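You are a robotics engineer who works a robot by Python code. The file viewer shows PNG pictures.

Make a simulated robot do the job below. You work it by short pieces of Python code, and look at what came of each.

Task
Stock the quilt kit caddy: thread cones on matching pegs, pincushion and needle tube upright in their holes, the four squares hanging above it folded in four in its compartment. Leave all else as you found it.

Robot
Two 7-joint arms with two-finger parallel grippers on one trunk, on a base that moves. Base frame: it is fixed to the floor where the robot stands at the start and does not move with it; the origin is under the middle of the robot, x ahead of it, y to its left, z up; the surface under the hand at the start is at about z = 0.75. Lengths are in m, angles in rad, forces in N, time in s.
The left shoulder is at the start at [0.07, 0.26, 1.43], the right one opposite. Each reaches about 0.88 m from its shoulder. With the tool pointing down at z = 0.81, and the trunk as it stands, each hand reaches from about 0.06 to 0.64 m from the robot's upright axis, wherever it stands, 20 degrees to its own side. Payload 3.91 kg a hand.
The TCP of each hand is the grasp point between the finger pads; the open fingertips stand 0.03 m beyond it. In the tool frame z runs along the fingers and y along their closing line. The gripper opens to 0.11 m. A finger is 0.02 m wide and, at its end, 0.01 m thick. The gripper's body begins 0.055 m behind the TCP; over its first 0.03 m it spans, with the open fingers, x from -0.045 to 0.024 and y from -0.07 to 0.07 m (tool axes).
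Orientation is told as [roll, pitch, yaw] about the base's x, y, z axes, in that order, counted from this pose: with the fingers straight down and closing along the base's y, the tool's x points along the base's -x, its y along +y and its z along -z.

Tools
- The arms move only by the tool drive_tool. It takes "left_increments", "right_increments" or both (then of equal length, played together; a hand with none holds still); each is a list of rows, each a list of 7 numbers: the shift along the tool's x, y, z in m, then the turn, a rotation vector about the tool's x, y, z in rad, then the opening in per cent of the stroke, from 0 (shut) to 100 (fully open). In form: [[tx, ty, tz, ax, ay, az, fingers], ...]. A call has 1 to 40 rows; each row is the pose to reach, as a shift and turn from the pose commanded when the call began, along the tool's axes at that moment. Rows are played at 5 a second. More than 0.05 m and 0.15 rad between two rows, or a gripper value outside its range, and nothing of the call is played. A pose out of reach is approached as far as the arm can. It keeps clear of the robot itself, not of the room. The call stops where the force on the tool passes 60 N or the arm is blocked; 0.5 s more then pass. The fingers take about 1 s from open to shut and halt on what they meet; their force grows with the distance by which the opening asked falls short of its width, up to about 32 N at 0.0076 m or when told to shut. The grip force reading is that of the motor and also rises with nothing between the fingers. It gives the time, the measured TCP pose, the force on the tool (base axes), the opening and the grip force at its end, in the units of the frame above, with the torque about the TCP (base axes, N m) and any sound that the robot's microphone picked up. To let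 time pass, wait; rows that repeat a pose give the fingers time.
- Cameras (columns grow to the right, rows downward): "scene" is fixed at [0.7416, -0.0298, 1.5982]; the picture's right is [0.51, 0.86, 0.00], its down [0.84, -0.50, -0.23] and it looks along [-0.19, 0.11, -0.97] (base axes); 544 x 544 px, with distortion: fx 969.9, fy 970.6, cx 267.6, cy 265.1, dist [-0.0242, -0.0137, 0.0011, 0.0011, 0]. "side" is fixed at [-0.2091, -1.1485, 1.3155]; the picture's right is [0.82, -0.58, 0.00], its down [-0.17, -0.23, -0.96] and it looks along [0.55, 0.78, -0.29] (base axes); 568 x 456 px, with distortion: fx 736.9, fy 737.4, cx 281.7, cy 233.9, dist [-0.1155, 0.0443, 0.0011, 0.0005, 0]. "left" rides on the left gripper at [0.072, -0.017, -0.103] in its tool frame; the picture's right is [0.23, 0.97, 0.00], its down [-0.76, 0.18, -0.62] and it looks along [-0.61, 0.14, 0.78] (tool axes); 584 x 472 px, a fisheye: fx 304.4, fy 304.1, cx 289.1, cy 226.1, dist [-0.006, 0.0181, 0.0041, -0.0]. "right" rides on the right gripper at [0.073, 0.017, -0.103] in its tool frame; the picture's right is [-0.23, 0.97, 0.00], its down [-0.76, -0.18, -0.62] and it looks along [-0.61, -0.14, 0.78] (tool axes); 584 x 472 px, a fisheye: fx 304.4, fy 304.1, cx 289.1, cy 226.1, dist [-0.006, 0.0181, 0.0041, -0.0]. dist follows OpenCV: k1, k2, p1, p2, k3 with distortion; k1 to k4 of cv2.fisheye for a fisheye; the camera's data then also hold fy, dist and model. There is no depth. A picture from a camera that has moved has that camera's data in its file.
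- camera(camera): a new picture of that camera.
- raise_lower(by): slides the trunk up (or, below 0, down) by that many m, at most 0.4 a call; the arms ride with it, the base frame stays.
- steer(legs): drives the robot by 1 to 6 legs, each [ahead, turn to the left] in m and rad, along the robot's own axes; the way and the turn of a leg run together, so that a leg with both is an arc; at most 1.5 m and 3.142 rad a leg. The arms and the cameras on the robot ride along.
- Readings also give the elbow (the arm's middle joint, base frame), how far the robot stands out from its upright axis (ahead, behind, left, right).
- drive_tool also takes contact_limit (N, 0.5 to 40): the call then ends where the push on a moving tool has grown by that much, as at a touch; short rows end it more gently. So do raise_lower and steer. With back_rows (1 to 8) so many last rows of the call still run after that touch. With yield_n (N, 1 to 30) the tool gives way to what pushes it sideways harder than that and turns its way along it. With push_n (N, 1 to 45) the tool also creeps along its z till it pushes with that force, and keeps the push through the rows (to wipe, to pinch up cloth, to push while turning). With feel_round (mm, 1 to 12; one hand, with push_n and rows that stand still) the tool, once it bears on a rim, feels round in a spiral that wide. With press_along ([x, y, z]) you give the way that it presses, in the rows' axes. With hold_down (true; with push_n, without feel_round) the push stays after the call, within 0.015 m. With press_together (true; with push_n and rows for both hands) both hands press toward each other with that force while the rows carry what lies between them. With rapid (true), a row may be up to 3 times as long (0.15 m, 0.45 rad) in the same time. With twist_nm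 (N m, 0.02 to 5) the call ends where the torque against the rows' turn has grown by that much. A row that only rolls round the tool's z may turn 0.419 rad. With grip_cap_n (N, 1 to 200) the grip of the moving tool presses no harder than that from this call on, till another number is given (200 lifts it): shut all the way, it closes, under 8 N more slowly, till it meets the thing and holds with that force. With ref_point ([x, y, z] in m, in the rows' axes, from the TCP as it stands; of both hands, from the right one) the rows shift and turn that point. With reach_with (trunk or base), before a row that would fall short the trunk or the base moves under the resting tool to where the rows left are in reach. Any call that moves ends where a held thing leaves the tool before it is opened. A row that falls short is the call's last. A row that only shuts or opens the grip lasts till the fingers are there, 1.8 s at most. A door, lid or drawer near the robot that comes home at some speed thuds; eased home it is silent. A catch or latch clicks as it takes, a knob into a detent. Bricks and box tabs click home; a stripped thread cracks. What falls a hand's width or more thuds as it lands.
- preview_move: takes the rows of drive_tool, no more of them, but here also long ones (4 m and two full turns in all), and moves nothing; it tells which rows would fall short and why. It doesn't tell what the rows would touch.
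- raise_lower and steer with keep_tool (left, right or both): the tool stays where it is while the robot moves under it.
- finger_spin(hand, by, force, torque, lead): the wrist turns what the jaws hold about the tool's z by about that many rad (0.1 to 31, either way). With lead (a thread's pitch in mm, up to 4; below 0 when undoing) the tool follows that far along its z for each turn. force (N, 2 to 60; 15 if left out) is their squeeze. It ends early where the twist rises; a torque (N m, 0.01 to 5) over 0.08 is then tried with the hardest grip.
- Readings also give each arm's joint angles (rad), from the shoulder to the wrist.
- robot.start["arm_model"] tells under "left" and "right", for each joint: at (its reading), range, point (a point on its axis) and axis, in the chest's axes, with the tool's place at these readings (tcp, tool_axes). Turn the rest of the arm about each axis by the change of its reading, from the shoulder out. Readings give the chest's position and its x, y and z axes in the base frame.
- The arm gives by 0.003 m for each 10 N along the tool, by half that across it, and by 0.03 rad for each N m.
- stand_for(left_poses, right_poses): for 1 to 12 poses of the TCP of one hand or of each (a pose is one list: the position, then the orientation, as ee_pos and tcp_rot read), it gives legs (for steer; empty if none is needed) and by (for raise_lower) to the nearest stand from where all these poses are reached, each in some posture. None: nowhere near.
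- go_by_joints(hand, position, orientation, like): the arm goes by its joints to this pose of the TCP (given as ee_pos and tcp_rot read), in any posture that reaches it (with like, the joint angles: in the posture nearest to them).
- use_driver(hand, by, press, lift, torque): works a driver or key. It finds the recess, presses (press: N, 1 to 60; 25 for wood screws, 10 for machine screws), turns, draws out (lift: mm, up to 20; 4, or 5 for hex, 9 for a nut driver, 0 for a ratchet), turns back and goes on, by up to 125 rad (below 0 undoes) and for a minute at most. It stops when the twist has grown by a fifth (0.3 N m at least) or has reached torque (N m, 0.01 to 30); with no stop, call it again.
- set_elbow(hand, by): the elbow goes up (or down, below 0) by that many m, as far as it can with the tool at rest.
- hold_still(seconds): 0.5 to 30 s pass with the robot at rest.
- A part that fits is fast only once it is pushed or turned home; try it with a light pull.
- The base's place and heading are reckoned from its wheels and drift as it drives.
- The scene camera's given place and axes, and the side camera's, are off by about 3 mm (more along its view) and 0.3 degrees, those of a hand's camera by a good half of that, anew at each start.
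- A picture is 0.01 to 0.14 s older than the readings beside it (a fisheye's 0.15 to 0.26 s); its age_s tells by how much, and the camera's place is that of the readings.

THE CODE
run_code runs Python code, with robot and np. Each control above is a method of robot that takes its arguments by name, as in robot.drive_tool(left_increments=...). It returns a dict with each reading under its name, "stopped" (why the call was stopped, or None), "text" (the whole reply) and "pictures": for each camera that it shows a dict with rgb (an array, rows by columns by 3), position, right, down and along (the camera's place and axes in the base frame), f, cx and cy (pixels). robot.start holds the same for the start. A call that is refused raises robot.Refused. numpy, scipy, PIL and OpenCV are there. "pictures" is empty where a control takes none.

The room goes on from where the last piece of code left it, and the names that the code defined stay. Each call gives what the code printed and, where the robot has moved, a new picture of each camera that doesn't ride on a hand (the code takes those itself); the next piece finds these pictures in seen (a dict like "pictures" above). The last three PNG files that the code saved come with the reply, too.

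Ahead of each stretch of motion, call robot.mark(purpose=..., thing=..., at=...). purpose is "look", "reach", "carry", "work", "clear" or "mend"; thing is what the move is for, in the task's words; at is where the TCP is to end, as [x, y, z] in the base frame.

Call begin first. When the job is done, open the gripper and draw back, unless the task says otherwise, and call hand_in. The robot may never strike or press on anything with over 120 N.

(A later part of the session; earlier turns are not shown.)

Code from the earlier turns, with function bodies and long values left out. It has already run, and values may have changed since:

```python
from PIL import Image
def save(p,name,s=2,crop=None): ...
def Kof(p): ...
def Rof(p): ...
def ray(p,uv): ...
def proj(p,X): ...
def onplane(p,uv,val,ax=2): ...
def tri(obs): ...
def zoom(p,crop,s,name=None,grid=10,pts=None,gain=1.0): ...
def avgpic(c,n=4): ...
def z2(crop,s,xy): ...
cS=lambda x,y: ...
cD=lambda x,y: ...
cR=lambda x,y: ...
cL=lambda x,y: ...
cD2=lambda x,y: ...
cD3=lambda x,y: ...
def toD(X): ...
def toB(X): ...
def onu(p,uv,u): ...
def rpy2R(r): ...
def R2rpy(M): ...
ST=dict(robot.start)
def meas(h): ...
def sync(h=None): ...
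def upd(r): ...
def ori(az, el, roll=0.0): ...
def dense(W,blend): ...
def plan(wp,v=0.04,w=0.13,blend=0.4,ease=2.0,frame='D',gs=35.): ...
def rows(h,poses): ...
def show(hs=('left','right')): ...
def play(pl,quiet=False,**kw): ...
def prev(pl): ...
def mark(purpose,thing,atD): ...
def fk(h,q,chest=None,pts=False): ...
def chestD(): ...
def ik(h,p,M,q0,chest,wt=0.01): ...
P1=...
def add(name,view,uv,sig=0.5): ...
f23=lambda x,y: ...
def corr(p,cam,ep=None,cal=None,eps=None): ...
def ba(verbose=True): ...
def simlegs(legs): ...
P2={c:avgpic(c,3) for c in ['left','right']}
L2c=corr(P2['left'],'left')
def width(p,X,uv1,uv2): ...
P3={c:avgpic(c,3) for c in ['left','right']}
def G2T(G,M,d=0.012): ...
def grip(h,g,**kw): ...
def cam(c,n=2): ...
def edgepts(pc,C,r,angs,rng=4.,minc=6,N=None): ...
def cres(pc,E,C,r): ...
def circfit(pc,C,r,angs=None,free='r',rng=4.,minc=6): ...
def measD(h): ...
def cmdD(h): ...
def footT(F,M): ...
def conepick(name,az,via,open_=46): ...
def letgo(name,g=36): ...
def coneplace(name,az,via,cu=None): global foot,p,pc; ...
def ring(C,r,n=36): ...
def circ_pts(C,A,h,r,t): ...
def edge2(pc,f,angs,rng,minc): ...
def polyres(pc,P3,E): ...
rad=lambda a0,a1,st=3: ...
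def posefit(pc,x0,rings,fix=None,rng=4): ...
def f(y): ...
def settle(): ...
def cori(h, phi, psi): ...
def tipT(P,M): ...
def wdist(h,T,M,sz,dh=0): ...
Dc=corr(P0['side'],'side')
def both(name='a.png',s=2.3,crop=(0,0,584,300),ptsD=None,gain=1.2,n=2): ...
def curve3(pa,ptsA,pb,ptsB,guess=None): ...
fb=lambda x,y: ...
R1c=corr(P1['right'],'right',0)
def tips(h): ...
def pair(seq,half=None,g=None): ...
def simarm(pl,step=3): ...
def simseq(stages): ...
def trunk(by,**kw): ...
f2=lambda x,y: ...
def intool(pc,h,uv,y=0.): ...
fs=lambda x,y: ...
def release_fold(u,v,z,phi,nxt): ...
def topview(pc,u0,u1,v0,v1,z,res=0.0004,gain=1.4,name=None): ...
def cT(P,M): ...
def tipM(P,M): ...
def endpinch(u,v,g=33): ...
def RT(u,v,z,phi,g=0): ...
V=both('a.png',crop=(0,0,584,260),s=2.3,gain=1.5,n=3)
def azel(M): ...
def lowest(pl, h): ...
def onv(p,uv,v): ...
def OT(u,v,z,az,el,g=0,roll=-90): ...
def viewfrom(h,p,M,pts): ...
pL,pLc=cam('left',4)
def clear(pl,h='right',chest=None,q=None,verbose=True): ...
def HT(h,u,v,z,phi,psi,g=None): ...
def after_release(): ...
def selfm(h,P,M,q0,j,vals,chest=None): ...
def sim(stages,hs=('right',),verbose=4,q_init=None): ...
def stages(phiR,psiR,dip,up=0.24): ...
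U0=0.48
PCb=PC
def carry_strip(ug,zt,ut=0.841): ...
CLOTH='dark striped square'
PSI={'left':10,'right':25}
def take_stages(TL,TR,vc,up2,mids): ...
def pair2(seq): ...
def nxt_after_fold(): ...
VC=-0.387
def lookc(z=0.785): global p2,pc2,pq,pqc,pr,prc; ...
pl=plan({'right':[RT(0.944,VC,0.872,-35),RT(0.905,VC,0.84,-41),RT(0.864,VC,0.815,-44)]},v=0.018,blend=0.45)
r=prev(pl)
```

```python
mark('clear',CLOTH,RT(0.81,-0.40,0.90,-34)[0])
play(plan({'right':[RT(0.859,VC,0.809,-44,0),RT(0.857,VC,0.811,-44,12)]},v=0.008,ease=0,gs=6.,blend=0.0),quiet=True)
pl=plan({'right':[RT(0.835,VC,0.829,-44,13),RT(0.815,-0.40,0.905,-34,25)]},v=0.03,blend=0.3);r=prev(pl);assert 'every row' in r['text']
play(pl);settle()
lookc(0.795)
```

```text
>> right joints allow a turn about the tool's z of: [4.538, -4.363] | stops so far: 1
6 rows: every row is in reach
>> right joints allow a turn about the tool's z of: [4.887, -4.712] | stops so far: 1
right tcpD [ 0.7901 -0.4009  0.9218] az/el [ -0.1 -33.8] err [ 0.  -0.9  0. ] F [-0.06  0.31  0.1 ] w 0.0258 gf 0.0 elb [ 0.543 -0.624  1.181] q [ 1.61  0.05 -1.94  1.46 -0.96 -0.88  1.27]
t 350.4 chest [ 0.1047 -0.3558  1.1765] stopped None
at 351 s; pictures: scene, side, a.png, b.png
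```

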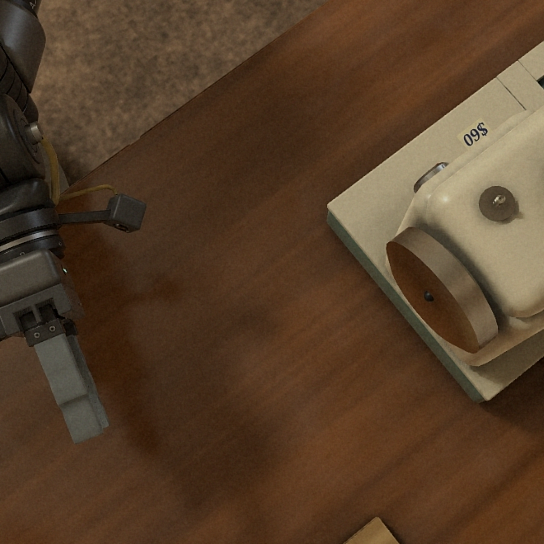

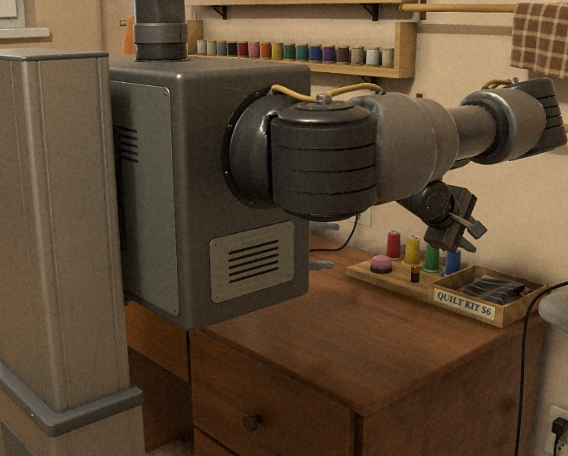

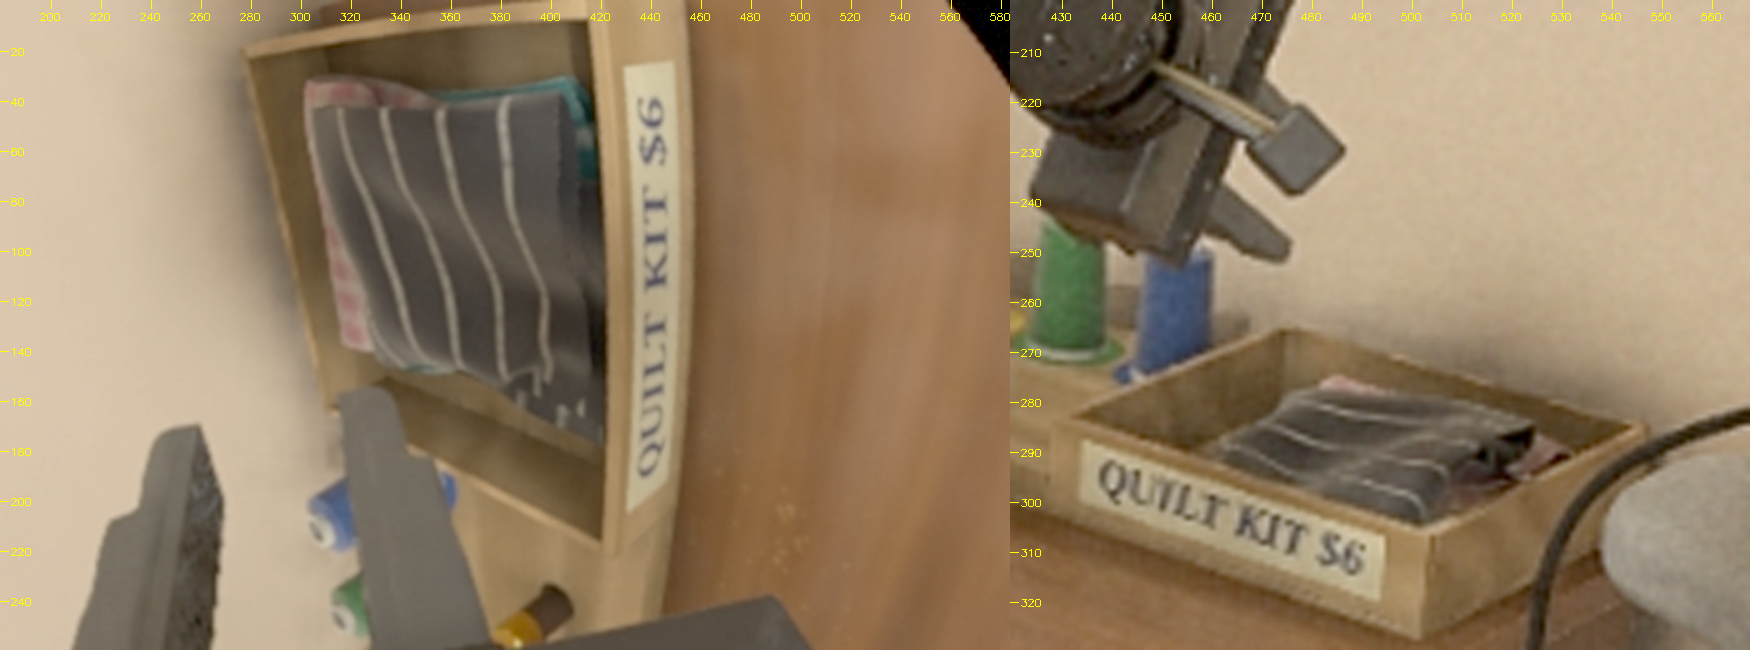

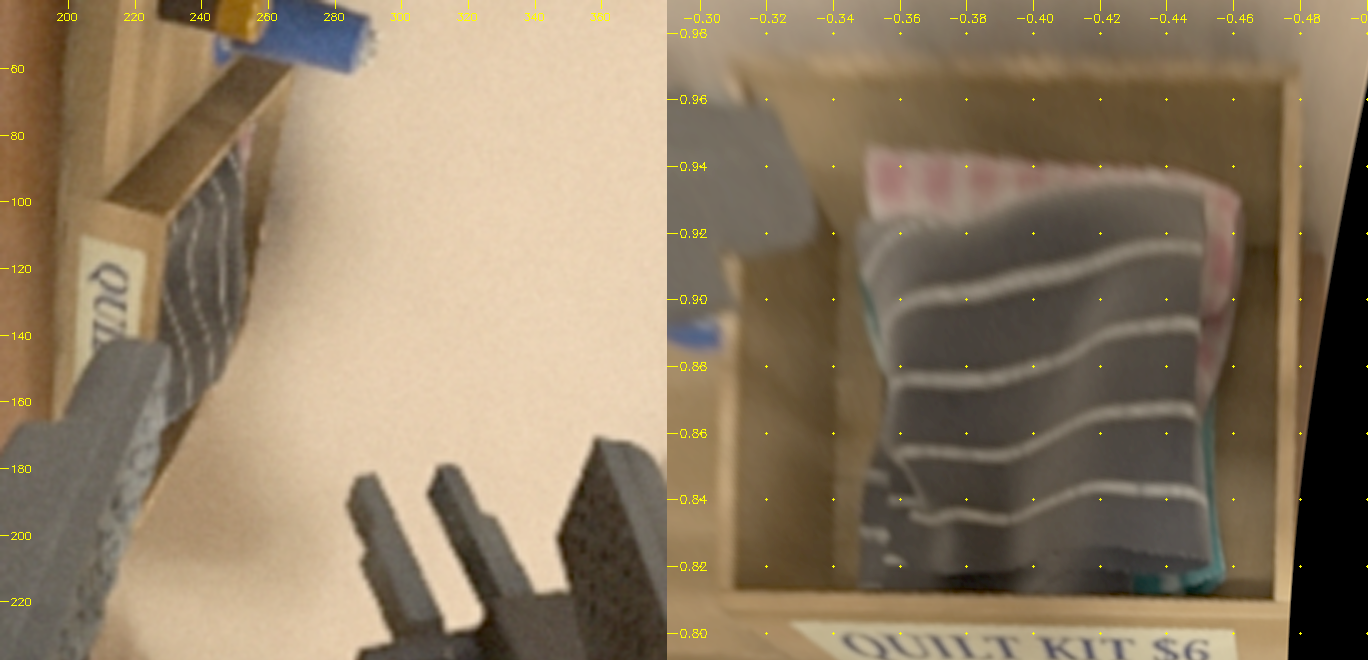

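```python
CLOTH='brown plaid square';HALF=0.078;PH=26;VF=-0.398
TL=np.array([0.918+0.008,-0.42,1.222+0.024]);TR=np.array([0.913+0.008,-0.572,1.207+0.024])
def take_stages(TL,TR,vc,up2,mids):
    pre={'left':[mids[0],HT('left',*(TL+[-0.045,0,-0.014]),PH,PSI['left'],58)],'right':[mids[1],HT('right',*(TR+[-0.045,0,-0.014]),PH,PSI['right'],58)]}
    app={'left':[HT('left',*(TL+[-0.010,0,-0.006]),PH,PSI['left'],58),HT('left',*TL,PH,PSI['left'],58)],'right':[HT('right',*(TR+[-0.010,0,-0.006]),PH,PSI['right'],58),HT('right',*TR,PH,PSI['right'],58)]}
    off=pair([(0.87,vc,1.25,14),(0.81,vc,1.255,0)])
    car=pair([(0.775,vc+0.01,1.33,-6),(0.71,vc+0.035,1.19,-16),(0.59,VF-0.02,1.05,-27),(U0+0.003,VF,0.985,-32)])
    lay=pair([(U0+0.002,VF,0.963,-32),(U0+0.118,VF,0.853,-44),(0.56,VF,0.825,-45),(0.524,VF,0.767,-47)])
    return [pre,app,off,up2,car,lay]
for ps_ in(12,20):
    PSI={'left':22,'right':ps_}
    mids=[HT('left',0.77,-0.31,1.12,6,19,58),HT('right',0.835,-0.49,1.12,-10,ps_*0.9,45)]
    st=take_stages(TL,TR,-0.496,0.16,mids)
    sim([0.08,*st],hs=('right',),verbose=4)
sim([0.08,*st],hs=('left',),verbose=6)
```

```text
1 r 3 tcp [ 0.797 -0.444  1.059] wr [ 0.62 -0.46  1.13] el [ 0.53 -0.69  1.31] [ 1.74  0.21 -2.08  1.68 -0.64 -1.    1.12] 0.0 0.0 0.232
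1 r 7 tcp [ 0.812 -0.503  1.131] wr [ 0.63 -0.54  1.15] el [ 0.51 -0.72  1.37] [ 1.95  0.28 -2.57  1.79  0.28 -1.09  0.68] 0.0 0.0 0.216
1 r 11 tcp [ 0.842 -0.563  1.19 ] wr [ 0.67 -0.6   1.13] el [ 0.51 -0.76  1.28] [ 1.72  0.39 -2.57  1.5   1.23 -0.88 -0.18] 0.0 0.0 0.152
1 r 13 tcp [ 0.85  -0.578  1.204] wr [ 0.68 -0.62  1.12] el [ 0.52 -0.76  1.27] [ 1.68  0.39 -2.57  1.38  1.32 -0.82 -0.21] 0.0 0.0 0.135
2 r 3 tcp [ 0.895 -0.578  1.218] wr [ 0.73 -0.62  1.14] el [ 0.52 -0.75  1.27] [ 1.67  0.36 -2.5   1.19  1.1  -0.76  0.01] 0.0 0.0 0.142
3 r 3 tcp [ 0.809 -0.58   1.249] wr [ 0.62 -0.62  1.23] el [ 0.46 -0.82  1.38] [ 2.02  0.58 -2.48  1.85  0.64 -0.92  0.15] 0.0 0.0 0.271
3 r 5 tcp [ 0.781 -0.58   1.255] wr [ 0.59 -0.62  1.25] el [ 0.44 -0.84  1.41] [ 2.13  0.63 -2.44  1.98  0.33 -0.94  0.38] 0.0 0.0 0.307
5 r 3 tcp [ 0.74  -0.568  1.322] wr [ 0.56 -0.61  1.34] el [ 0.46 -0.83  1.52] [ 1.97  0.62 -2.5   2.1   0.57 -1.06  0.17] 0.0 0.0 0.405
5 r 7 tcp [ 0.679 -0.544  1.202] wr [ 0.5  -0.58  1.25] el [ 0.49 -0.81  1.4 ] [ 1.59  0.55 -2.51  2.17  1.18 -1.14 -0.44] 0.0 0.0 0.346
5 r 11 tcp [ 0.594 -0.513  1.099] wr [ 0.42 -0.55  1.17] el [ 0.4  -0.81  1.19] [ 0.85  0.56 -1.92  2.22  1.47 -1.03 -1.26] 0.0 0.0 0.343
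5 r 15 tcp [ 0.487 -0.488  1.018] wr [ 0.33 -0.53  1.11] el [ 0.26 -0.77  1.08] [ 0.3   0.48 -1.63  2.24  1.47 -0.82 -1.6 ] 0.0 0.0 0.384
5 r 17 tcp [ 0.458 -0.482  1.001] wr [ 0.3  -0.52  1.1 ] el [ 0.23 -0.76  1.07] [ 0.21  0.47 -1.63  2.23  1.47 -0.76 -1.63] 0.0 0.0 0.401
6 r 3 tcp [ 0.521 -0.482  0.923] wr [ 0.37 -0.52  1.04] el [ 0.29 -0.79  1.1 ] [ 0.39  0.53 -1.62  1.9   0.92 -0.89 -0.92] 0.0 0.0 0.307
6 r 7 tcp [ 0.522 -0.482  0.818] wr [ 0.39 -0.52  0.95] el [ 0.28 -0.77  1.09] [ 0.35  0.47 -1.53  1.57  0.52 -0.76 -0.54] 0.0 0.0 0.258
6 r 9 tcp [ 0.504 -0.482  0.788] wr [ 0.38 -0.52  0.92] el [ 0.27 -0.76  1.08] [ 0.32  0.45 -1.55  1.48  0.53 -0.7  -0.52] 0.0 0.0 0.267
max err 0.0001 0.001 clear 0.135 j6 1.14 jump 0.35
1 r 3 tcp [ 0.798 -0.446  1.059] wr [ 0.62 -0.47  1.13] el [ 0.53 -0.7   1.31] [ 1.76  0.25 -2.14  1.7  -0.48 -0.96  1.01] 0.0 0.0 0.225
1 r 7 tcp [ 0.813 -0.507  1.131] wr [ 0.63 -0.56  1.15] el [ 0.51 -0.76  1.35] [ 1.9   0.38 -2.54  1.76  0.5  -0.91  0.42] 0.0 0.0 0.208
1 r 11 tcp [ 0.843 -0.567  1.19 ] wr [ 0.67 -0.63  1.13] el [ 0.51 -0.78  1.29] [ 1.73  0.45 -2.57  1.48  1.16 -0.69 -0.1 ] 0.0 0.0 0.157
1 r 13 tcp [ 0.851 -0.582  1.205] wr [ 0.69 -0.65  1.13] el [ 0.51 -0.78  1.27] [ 1.69  0.44 -2.56  1.36  1.25 -0.63 -0.12] 0.0 0.0 0.141
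2 r 3 tcp [ 0.896 -0.582  1.219] wr [ 0.74 -0.65  1.14] el [ 0.52 -0.76  1.27] [ 1.67  0.39 -2.51  1.15  1.08 -0.57  0.07] 0.0 0.0 0.144
3 r 3 tcp [ 0.81  -0.584  1.249] wr [ 0.63 -0.65  1.23] el [ 0.45 -0.83  1.38] [ 2.05  0.59 -2.57  1.8   0.71 -0.71  0.18] 0.0 0.0 0.267
3 r 5 tcp [ 0.782 -0.584  1.255] wr [ 0.6  -0.65  1.25] el [ 0.43 -0.84  1.41] [ 2.17  0.64 -2.57  1.94  0.5  -0.73  0.33] 0.0 0.0 0.302
5 r 3 tcp [ 0.741 -0.572  1.321] wr [ 0.56 -0.64  1.34] el [ 0.45 -0.85  1.52] [ 1.99  0.66 -2.57  2.06  0.63 -0.83  0.14] 0.0 0.0 0.398
5 r 7 tcp [ 0.68  -0.548  1.201] wr [ 0.51 -0.61  1.25] el [ 0.47 -0.84  1.42] [ 1.67  0.63 -2.55  2.15  0.94 -0.92 -0.19] 0.0 0.0 0.345
5 r 11 tcp [ 0.595 -0.518  1.098] wr [ 0.43 -0.58  1.17] el [ 0.46 -0.82  1.29] [ 1.24  0.56 -2.45  2.2   1.35 -0.95 -0.71] 0.0 0.0 0.331
5 r 15 tcp [ 0.488 -0.492  1.017] wr [ 0.33 -0.56  1.11] el [ 0.35 -0.81  1.14] [ 0.66  0.57 -2.11  2.23  1.47 -0.81 -1.19] 0.0 0.0 0.37
5 r 17 tcp [ 0.459 -0.486  1.   ] wr [ 0.31 -0.55  1.09] el [ 0.31 -0.8   1.12] [ 0.53  0.56 -2.05  2.23  1.47 -0.76 -1.26] 0.0 0.0 0.384
6 r 3 tcp [ 0.522 -0.486  0.922] wr [ 0.38 -0.55  1.03] el [ 0.37 -0.81  1.16] [ 0.73  0.58 -2.07  1.89  0.88 -0.83 -0.5 ] 0.0 0.0 0.294
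6 r 7 tcp [ 0.523 -0.486  0.817] wr [ 0.4  -0.55  0.95] el [ 0.36 -0.78  1.14] [ 0.66  0.5  -2.02  1.55  0.56 -0.67 -0.13] 0.0 0.0 0.242
6 r 9 tcp [ 0.505 -0.486  0.788] wr [ 0.38 -0.55  0.92] el [ 0.35 -0.77  1.12] [ 0.61  0.47 -2.04  1.46  0.58 -0.63 -0.11] 0.0 0.0 0.248
max err 0.0 0.0 clear 0.14 j6 0.96 jump 0.27
1 l 5 tcp [ 0.71  -0.278  1.085] wr [ 0.53 -0.22  1.08] el [ 0.34 -0.05  0.91] [ 0.34  0.2  -0.63  2.08  0.37 -0.7  -1.47] 0.0 0.0 0.391
1 l 11 tcp [ 0.835 -0.389  1.201] wr [ 0.67 -0.32  1.13] el [ 0.46 -0.14  1.  ] [ 0.76 -0.03 -0.67  1.49  0.31 -0.28 -1.46] 0.0 0.0 0.314
1 l 13 tcp [ 0.856 -0.409  1.22 ] wr [ 0.7  -0.34  1.14] el [ 0.48 -0.16  1.02] [ 0.83 -0.08 -0.67  1.34  0.31 -0.17 -1.45] 0.0 0.0 0.303
2 l 3 tcp [ 0.901 -0.409  1.234] wr [ 0.74 -0.34  1.16] el [ 0.5  -0.17  1.06] [ 0.95 -0.11 -0.63  1.12  0.26 -0.08 -1.39] 0.0 0.0 0.312
3 l 5 tcp [ 0.782 -0.407  1.255] wr [ 0.61 -0.34  1.25] el [ 0.48 -0.18  1.03] [ 0.84 -0.12 -0.64  1.78  0.34 -1.03 -1.47] 0.0 0.0 0.376
5 l 5 tcp [ 0.713 -0.383  1.26 ] wr [ 0.54 -0.31  1.29] el [ 0.39 -0.13  1.1 ] [ 0.53 -0.01 -0.79  1.97  0.56 -1.04 -1.55] 0.0 0.0 0.449
5 l 11 tcp [ 0.595 -0.34   1.098] wr [ 0.43 -0.27  1.17] el [ 0.25 -0.07  1.04] [ 0.13  0.16 -0.89  2.13  0.66 -0.93 -1.56] 0.0 0.0 0.448
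5 l 17 tcp [ 0.459 -0.309  1.   ] wr [ 0.31 -0.24  1.09] el [ 0.12 -0.01  1.05] [-0.22  0.29 -0.99  2.19  0.74 -0.69 -1.57] 0.0 0.0 0.504
6 l 5 tcp [ 0.566 -0.309  0.87 ] wr [ 0.44 -0.24  0.99] el [ 0.23 -0.02  1.05] [ 0.06  0.29 -0.85  1.65  0.18 -0.67 -0.9 ] 0.0 0.0 0.387
6 l 9 tcp [ 0.505 -0.309  0.787] wr [ 0.38 -0.24  0.92] el [ 0.2  -0.03  1.04] [-0.03  0.25 -0.9   1.45  0.24 -0.47 -0.91] 0.0 0.0 0.404
max err 0.0 0.0 clear 0.303 j6 1.05 jump 0.24
at 351 s; pictures: none, as the robot has not moved
```

```python
PSI={'left':20,'right':16}
mids=[HT('left',0.77,-0.31,1.12,6,18,58),HT('right',0.835,-0.49,1.12,-10,15,45)]
st=take_stages(TL,TR,-0.496,0.16,mids)
mark('reach',CLOTH,tipT(TL,cori('left',PH,20)))
trunk(0.085)
r=prev(plan({h:st[0][h]+st[1][h]+st[2][h] for h in st[0]},v=0.04,blend=0.1));assert 'every row' in r['text']
pl=plan(st[0],v=0.04,w=0.13);r=prev(pl);assert 'every row' in r['text']
play(pl);settle()
PC=both('a.png',s=2.0,crop=(0,0,584,300),gain=1.3,ptsD=np.array([(0.918,-0.387,1.224),(0.913,-0.599,1.205)]))
```

```text
17 rows: every row is in reach
13 rows: every row is in reach
>> left joints allow a turn about the tool's z of: [2.967, -1.047] | right joints allow a turn about the tool's z of: [4.712, -2.793] | stops so far: 1
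left tcpD [ 0.855  -0.4097  1.2199] az/el [-21.9  24.1] err [-0.7 -0.1  0.3] F [-0.63  0.59  0.6 ] w 0.0627 gf 0.0 elb [ 0.471 -0.168  1.025] q [ 0.81 -0.1  -0.67  1.33  0.35 -0.16 -1.49]
right tcpD [ 0.8492 -0.5811  1.2049] az/el [17.7 24.7] err [-0.8 -1.   0.5] F [-0.17  0.23 -0.4 ] w 0.0638 gf 0.0 elb [ 0.49  -0.807  1.223] q [ 1.5   0.55 -2.15  1.42  1.1  -0.51 -0.36]
t 355.6 chest [ 0.1045 -0.3558  1.2645] stopped None
at 356 s; pictures: scene, side, a.png
```

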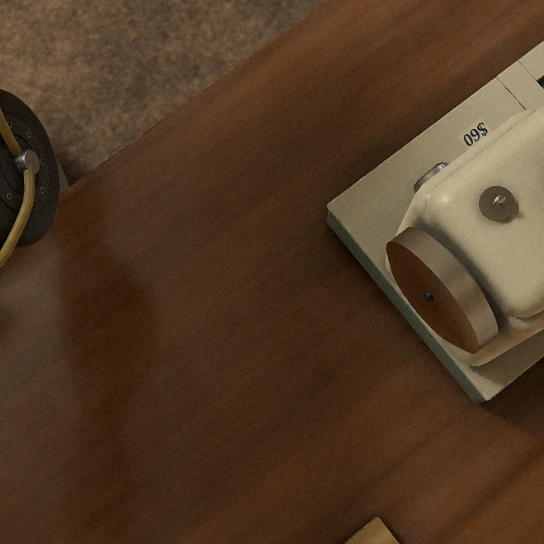

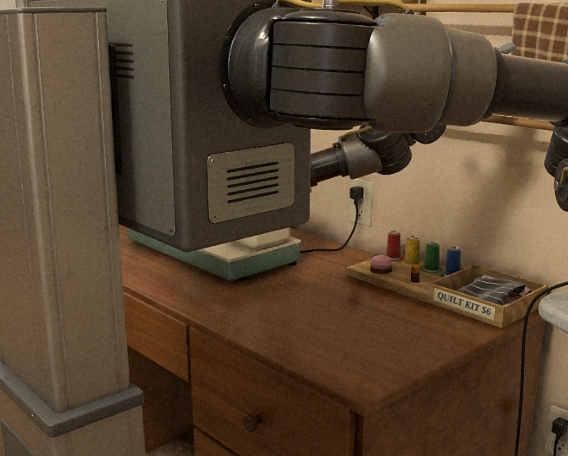

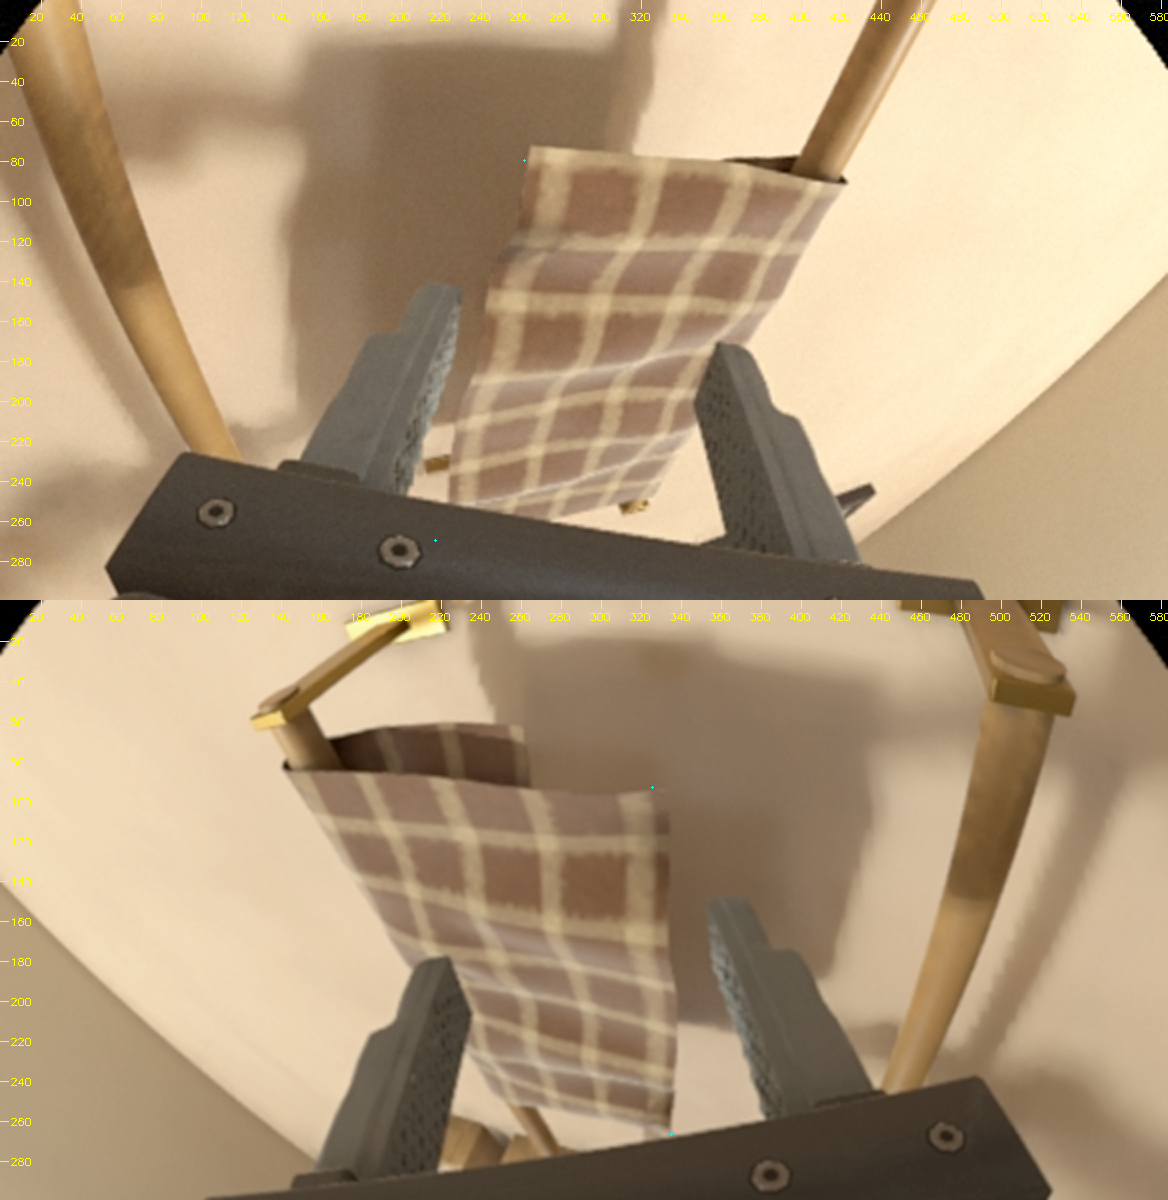

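```python
pr,prc=cam('right',3);pq,pqc=cam('left',3)
a=zoom(P2['right'],(300,120,360,280),5,gain=1.2);b=zoom(pr,(305,85,355,275),4.21,gain=1.2);c=zoom(pq,(215,60,285,260),4,gain=1.2);d=zoom(Dc,(500,30,568,110),10,gain=1.2)
H=min(x.shape[0] for x in(a,b,c,d));Image.fromarray(np.hstack([x[:H] for x in(c,b,a,d)])).save('a.png')
```

```text
at 356 s; pictures: a.png
```

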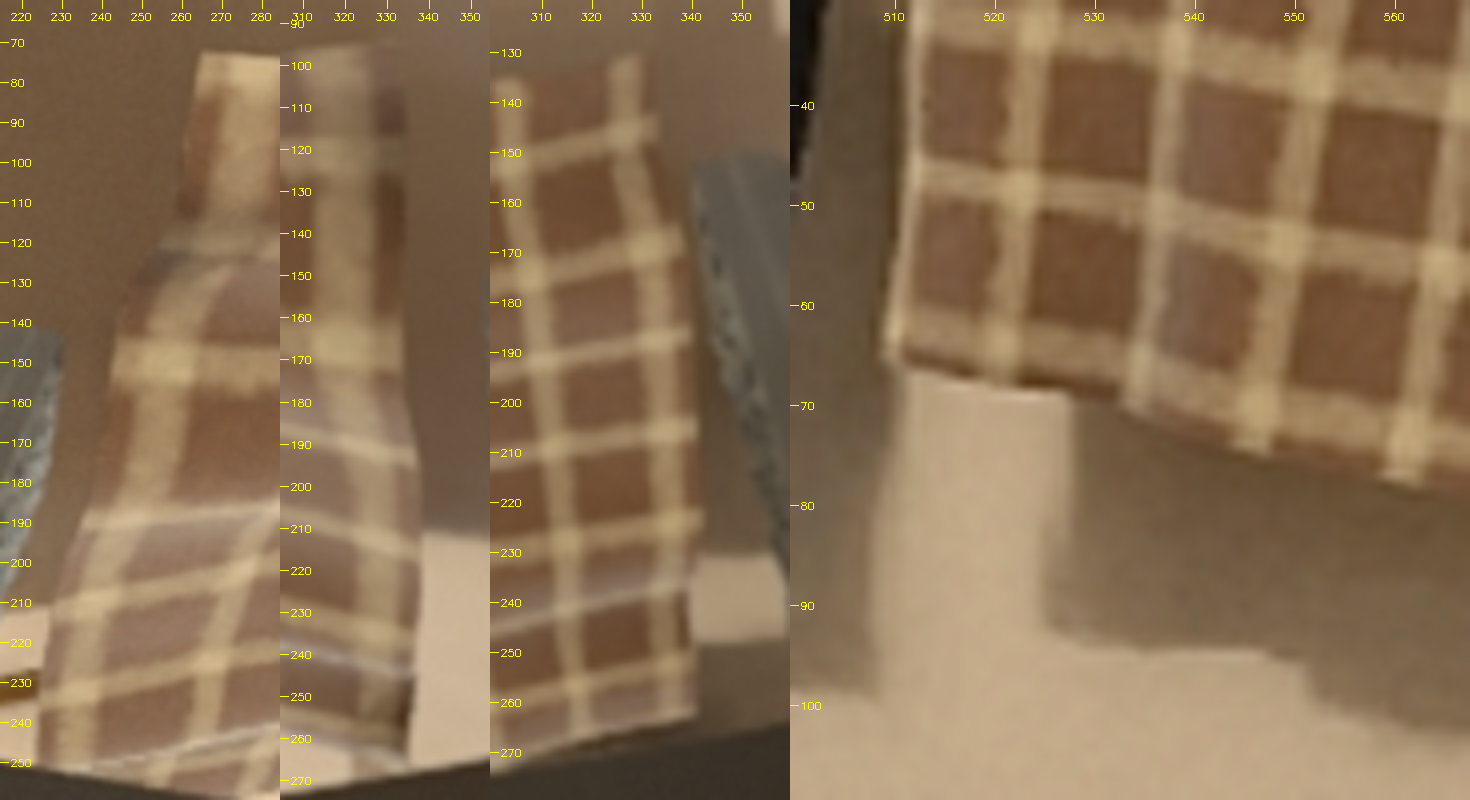

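```python
Sd={0:(508.7,65.8),1:(520.5,68),2:(534,70.5),3:(545.5,74.5),4:(561,77.7)}
Lq={0:(265,72.5),1:(254,120),2:(243,151),3:(235,190),4:(227,212),5:(224,236),6:(223,252)}
Rq={8:(333,95),7:(335,121),6:(333.5,167),5:(337,193),4:(338.5,217),3:(337,237),2:(336.5,246),1:(335,260)}
Pq={8:(330,130.5),7:(333,144),6:(338,167),5:(340,186.5),4:(341,205),3:(342,223),2:(339,236),1:(341,251.5),0:(341,262.5)}
P2r=corr(P2['right'],'right') if False else P2['right']
for k in range(9):
    obs=[(c,d[k]) for c,d in[(pqc,Lq),(prc,Rq),(P2r,Pq)] if k in d]
    X,e=tri(obs);s=''
    if k in Sd: X2,e2=tri([(pqc,Lq[k]),(Dc,Sd[k])]);s=(toD(X2).round(4),np.abs(e2).max())
    print(k,toD(X).round(4),np.abs(e).max(),s)
X,e=tri([(prc,(333,95)),(PCb['right'],(406,77))]);print('R',toD(X).round(4),e)
X,e=tri([(prc,(261,62.5)),(PCb['right'],(346,65))]);print('backR',toD(X).round(4),e)
```

```text
0 [ 0.9195 -0.384   1.2239] 3.3 (array([ 0.9198, -0.3844,  1.2239]), np.float64(3.6))
1 [ 0.9149 -0.4107  1.221 ] 2.6 (array([ 0.916 , -0.4118,  1.2215]), np.float64(2.7))
2 [ 0.9178 -0.4372  1.2187] 2.2 (array([ 0.9189, -0.4382,  1.2188]), np.float64(2.8))
3 [ 0.9106 -0.465   1.2132] 3.1 (array([ 0.9112, -0.4657,  1.2138]), np.float64(2.6))
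4 [ 0.9125 -0.4929  1.2099] 2.3 (array([ 0.914 , -0.4949,  1.2103]), np.float64(2.5))
5 [ 0.9101 -0.5233  1.2077] 2.5 
6 [ 0.9087 -0.5508  1.2066] 2.8 
7 [ 0.9164 -0.5797  1.2042] 1.6 
8 [ 0.9189 -0.596   1.2041] 2.7 
R [ 0.9127 -0.5983  1.2013] [array([-0. , -0.1]), array([0., 0.])]
backR [ 0.9262 -0.6112  1.2456] [array([0.1, 0.1]), array([-0.1, -0.1])]
at 356 s; pictures: none, as the robot has not moved
```

```python
pq,pqc=cam('left',6);pr,prc=cam('right',6)
a=zoom(pq,(215,60,315,260),5,gain=1.0);a=np.clip((a.astype(float)-50)*2.2,0,255).astype(np.uint8)
b=zoom(pr,(290,170,360,275),9.53,gain=1.0);b=np.clip((b.astype(float)-50)*2.2,0,255).astype(np.uint8)
H=min(len(a),len(b));Image.fromarray(np.hstack([a[:H],b[:H]])).save('a.png')
ims=[]
for nm,o in[('PCbL',PCb['left']),('V',V['left']),('L2c',L2c),('R1c',R1c),('P3r',P3['right']),('pLc',pLc),('P1l',P1['left'])]:
    c=proj(o,toB(np.array([0.925,-0.40,1.25]))).round().astype(int);print(nm,c,toD(o['position']).round(2))
    if 0<c[0]<584 and 0<c[1]<472:
        x0=int(np.clip(c[0]-45,0,494));y0=int(np.clip(c[1]-45,0,382));ims.append(zoom(o,(x0,y0,x0+90,y0+90),5,gain=1.3))
while len(ims)%3: ims.append(ims[-1]*0)
Image.fromarray(np.vstack([np.hstack(ims[i:i+3]) for i in range(0,len(ims),3)])).save('b.png')
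```

```text
PCbL [243  10] [ 0.72 -0.31  1.27]
V [480 268] [ 0.62 -0.06  0.98]
L2c [ 89 298] [ 0.43 -0.13  1.14]
R1c [275  72] [ 0.44 -0.41  1.25]
P3r [177 289] [ 0.58 -0.72  1.  ]
pLc [625 313] [ 0.79 -0.13  1.04]
P1l [ 32 267] [0.35 0.2  1.13]
at 356 s; pictures: a.png, b.png
```

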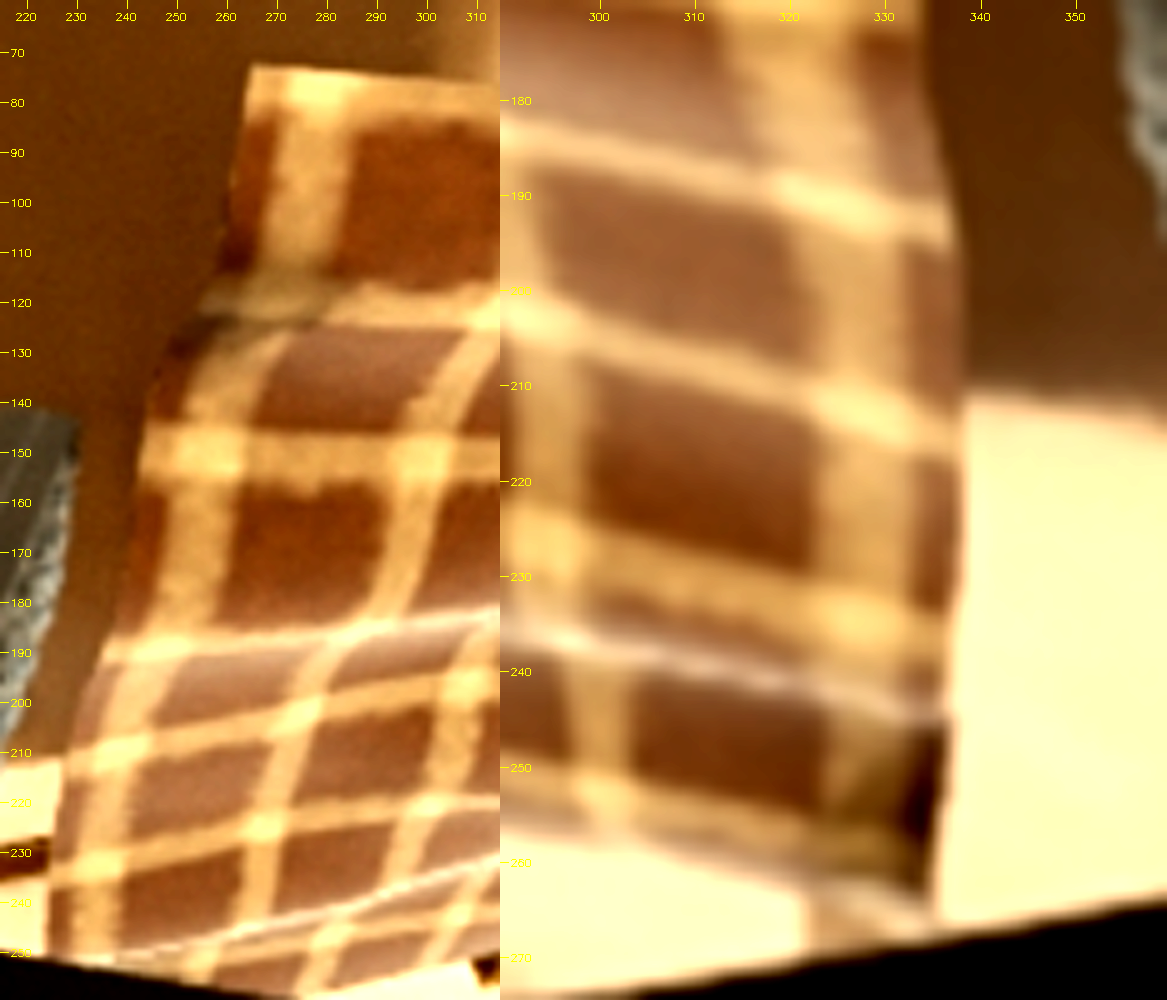

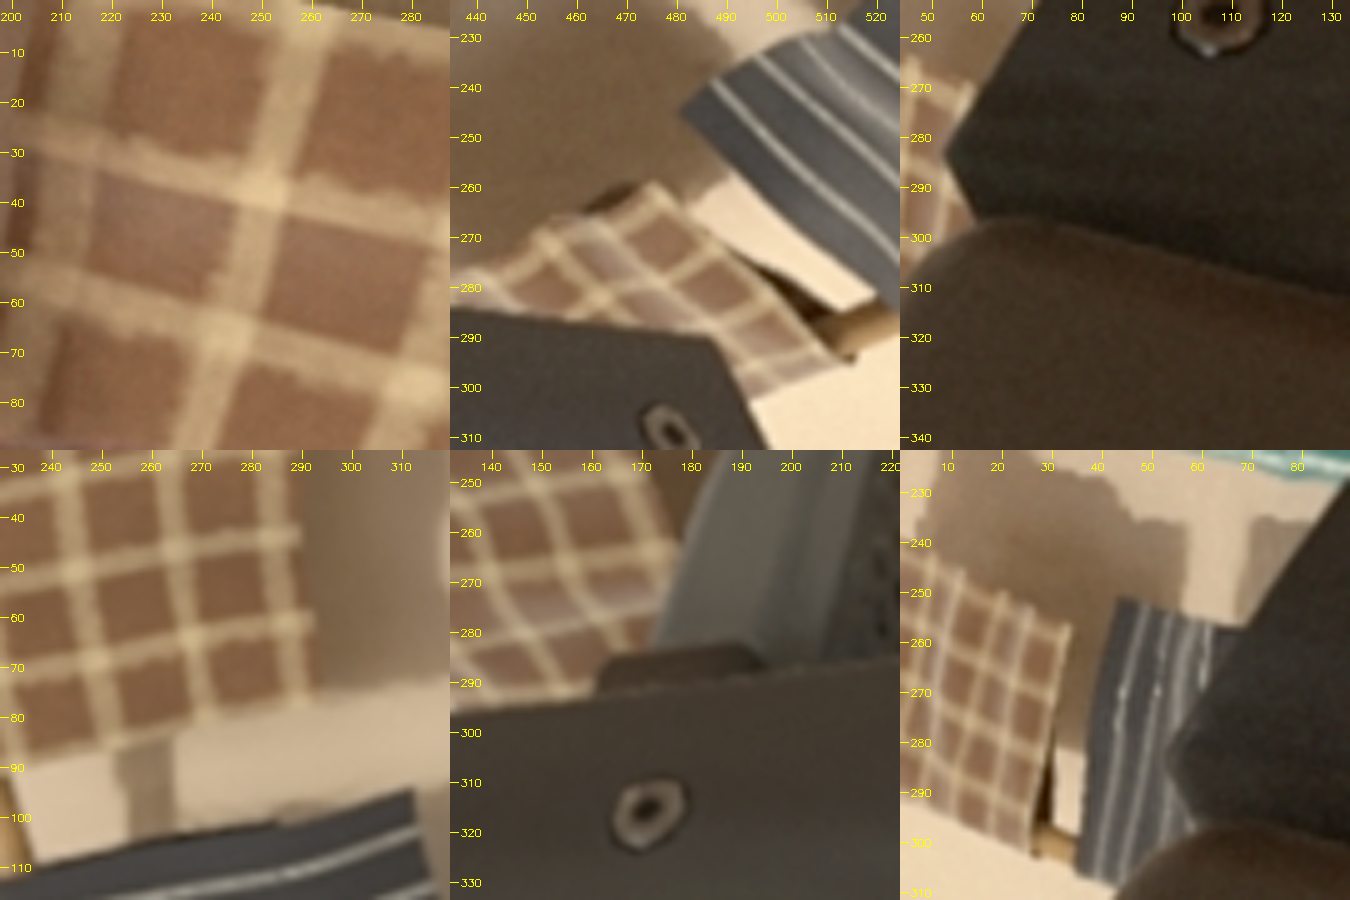

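```python
TL=np.array([0.9215,-0.417,1.246]);TR=np.array([0.922,-0.568,1.2285])
st=take_stages(TL,TR,-0.4925,0.153,mids)
pl=plan(st[1],v=0.02,ease=1.5);r=prev(pl);assert 'every row' in r['text']
play(pl,quiet=True)
PC=both('b.png',s=2.0,crop=(100,0,500,300),gain=1.3,n=1)
play(plan({h:[(None,None,0)] for h in('left','right')},ease=0,gs=20.))
PC=both('a.png',s=2.0,crop=(100,0,500,300),gain=1.3,n=1)
```

```text
4 rows: every row is in reach
>> left joints allow a turn about the tool's z of: [3.142, -1.222] | right joints allow a turn about the tool's z of: [5.061, -2.967] | stops so far: 1
>> left joints allow a turn about the tool's z of: [3.142, -1.222] | right joints allow a turn about the tool's z of: [5.061, -2.967] | stops so far: 1
left tcpD [ 0.8961 -0.4064  1.2334] az/el [-22.   24.4] err [-0.1  0.3 -0.2] F [-0.64 -0.22  0.2 ] w 0.0019 gf 32.1 elb [ 0.494 -0.176  1.058] q [ 0.92 -0.12 -0.63  1.14  0.3  -0.07 -1.42]
right tcpD [ 0.8967 -0.5768  1.2161] az/el [17.8 24.7] err [ 0.7 -0.4  0.2] F [-0.22  0.64  0.  ] w 0.0019 gf 32.2 elb [ 0.504 -0.78   1.22 ] q [ 1.48  0.47 -2.08  1.19  0.96 -0.44 -0.2 ]
t 364.4 chest [ 0.1048 -0.356   1.2645] stopped None
at 365 s; pictures: scene, side, b.png, a.png
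```

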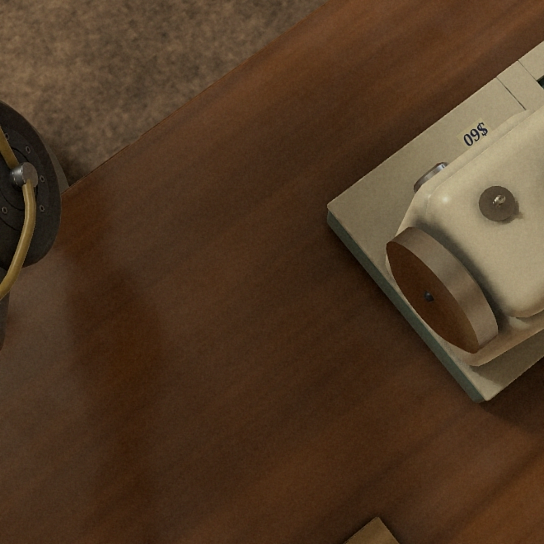

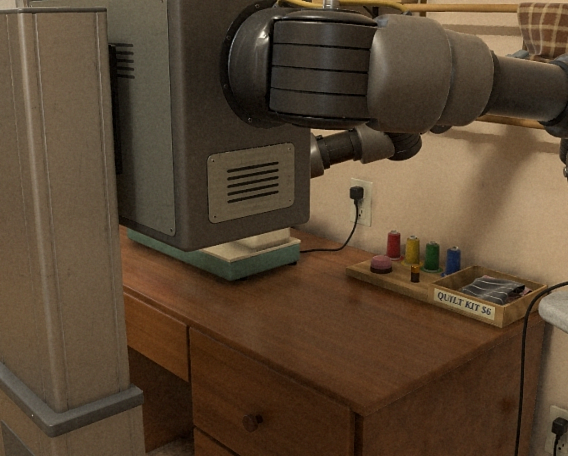

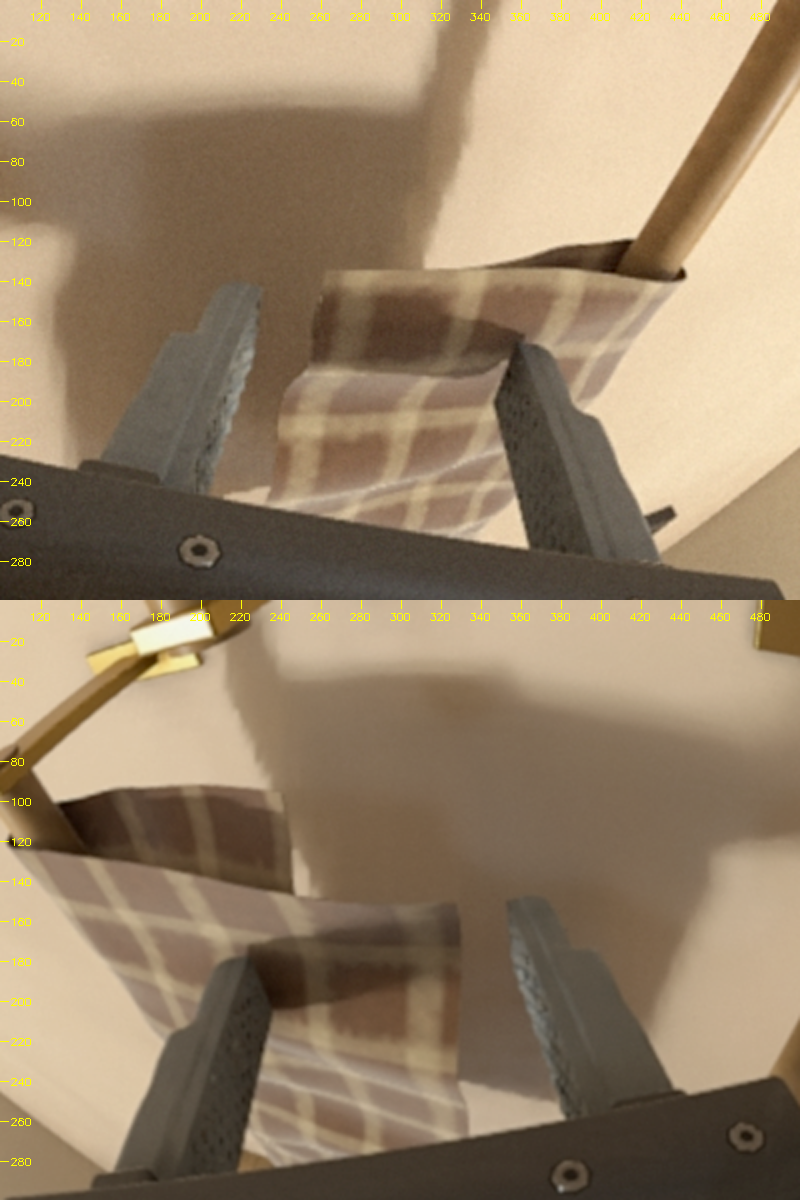

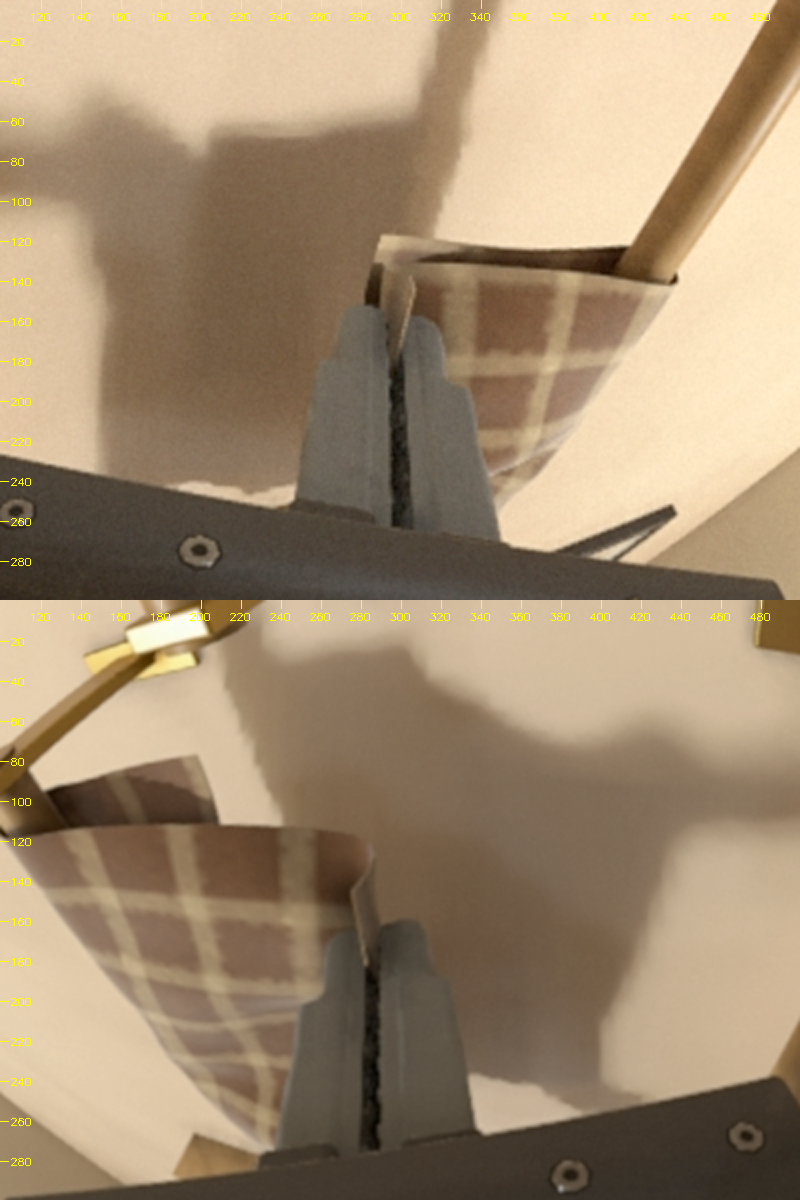

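```python
pq,pqc=cam('left',6)
zoom(pq,(250,100,350,200),10,'a.png',gain=1.3);
```

```text
at 365 s; pictures: a.png
```

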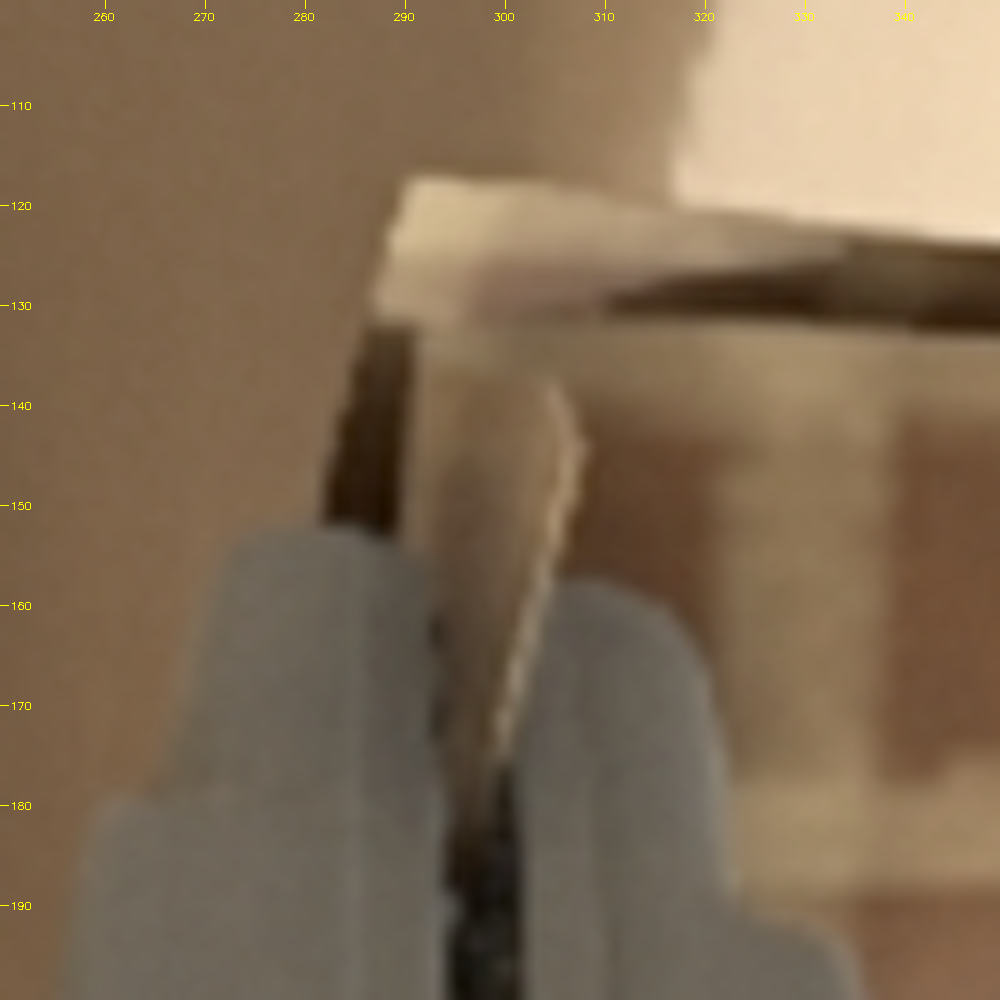

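```python
HALF=0.0765
st=take_stages(TL,TR,-0.4925,0.153,mids)
mark('carry',CLOTH,st[4]['left'][-1][0])
pl=plan(pair([(0.87,-0.4925,1.25,14),(0.81,-0.4925,1.255,-2)]),v=0.02,w=0.1);r=prev(pl);assert 'every row' in r['text']
play(pl,contact_limit=5)
assert ST['left_width']>0.0008 and ST['right_width']>0.0008 and not ST['stopped']
PC=both('b.png',s=1.6,crop=(0,0,584,330),gain=1.3,n=1)
r=trunk(0.153);show()
PC=both('a.png',s=1.6,crop=(0,0,584,330),gain=1.3,n=1)
pl=plan(st[4],v=0.032,ease=3.0);r=prev(pl)
```

```text
9 rows: every row is in reach
>> left joints allow a turn about the tool's z of: [4.712, -0.349] | right joints allow a turn about the tool's z of: [2.967, -3.316] | stops so far: 1
left tcpD [ 0.782  -0.4056  1.256 ] az/el [-20.1  -1.9] err [0.2 0.2 0. ] F [-0.68 -0.51  0.3 ] w 0.0019 gf 31.3 elb [ 0.472 -0.189  1.032] q [ 0.83 -0.16 -0.64  1.77  0.46 -1.05 -1.58]
right tcpD [ 0.7816 -0.5783  1.2563] az/el [16.1 -2. ] err [ 0.6 -0.9  0.3] F [-0.12  1.33 -0.2 ] w 0.0019 gf 32.4 elb [ 0.429 -0.878  1.344] q [ 1.9   0.78 -2.05  1.97  0.13 -0.81  0.22]
t 370.2 chest [ 0.1048 -0.3559  1.2641] stopped None
left tcpD [ 0.7822 -0.406   1.4082] az/el [-20.1  -1.9] err [ 0.4 -0.2 -0.8] F [-0.38 -0.55  0.7 ] w 0.0019 gf 31.8 elb [ 0.472 -0.189  1.185] q [ 0.83 -0.16 -0.64  1.77  0.46 -1.05 -1.58]
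right tcpD [ 0.7816 -0.5785  1.408 ] az/el [16.1 -2. ] err [ 0.6 -1.1 -1. ] F [-0.11  1.43  0.1 ] w 0.0019 gf 32.4 elb [ 0.429 -0.878  1.498] q [ 1.9   0.78 -2.06  1.97  0.14 -0.81  0.22]
t 372.8 chest [ 0.1053 -0.3564  1.4176] stopped None
20 rows: every row is in reach
at 373 s; pictures: scene, side, b.png, a.png
```

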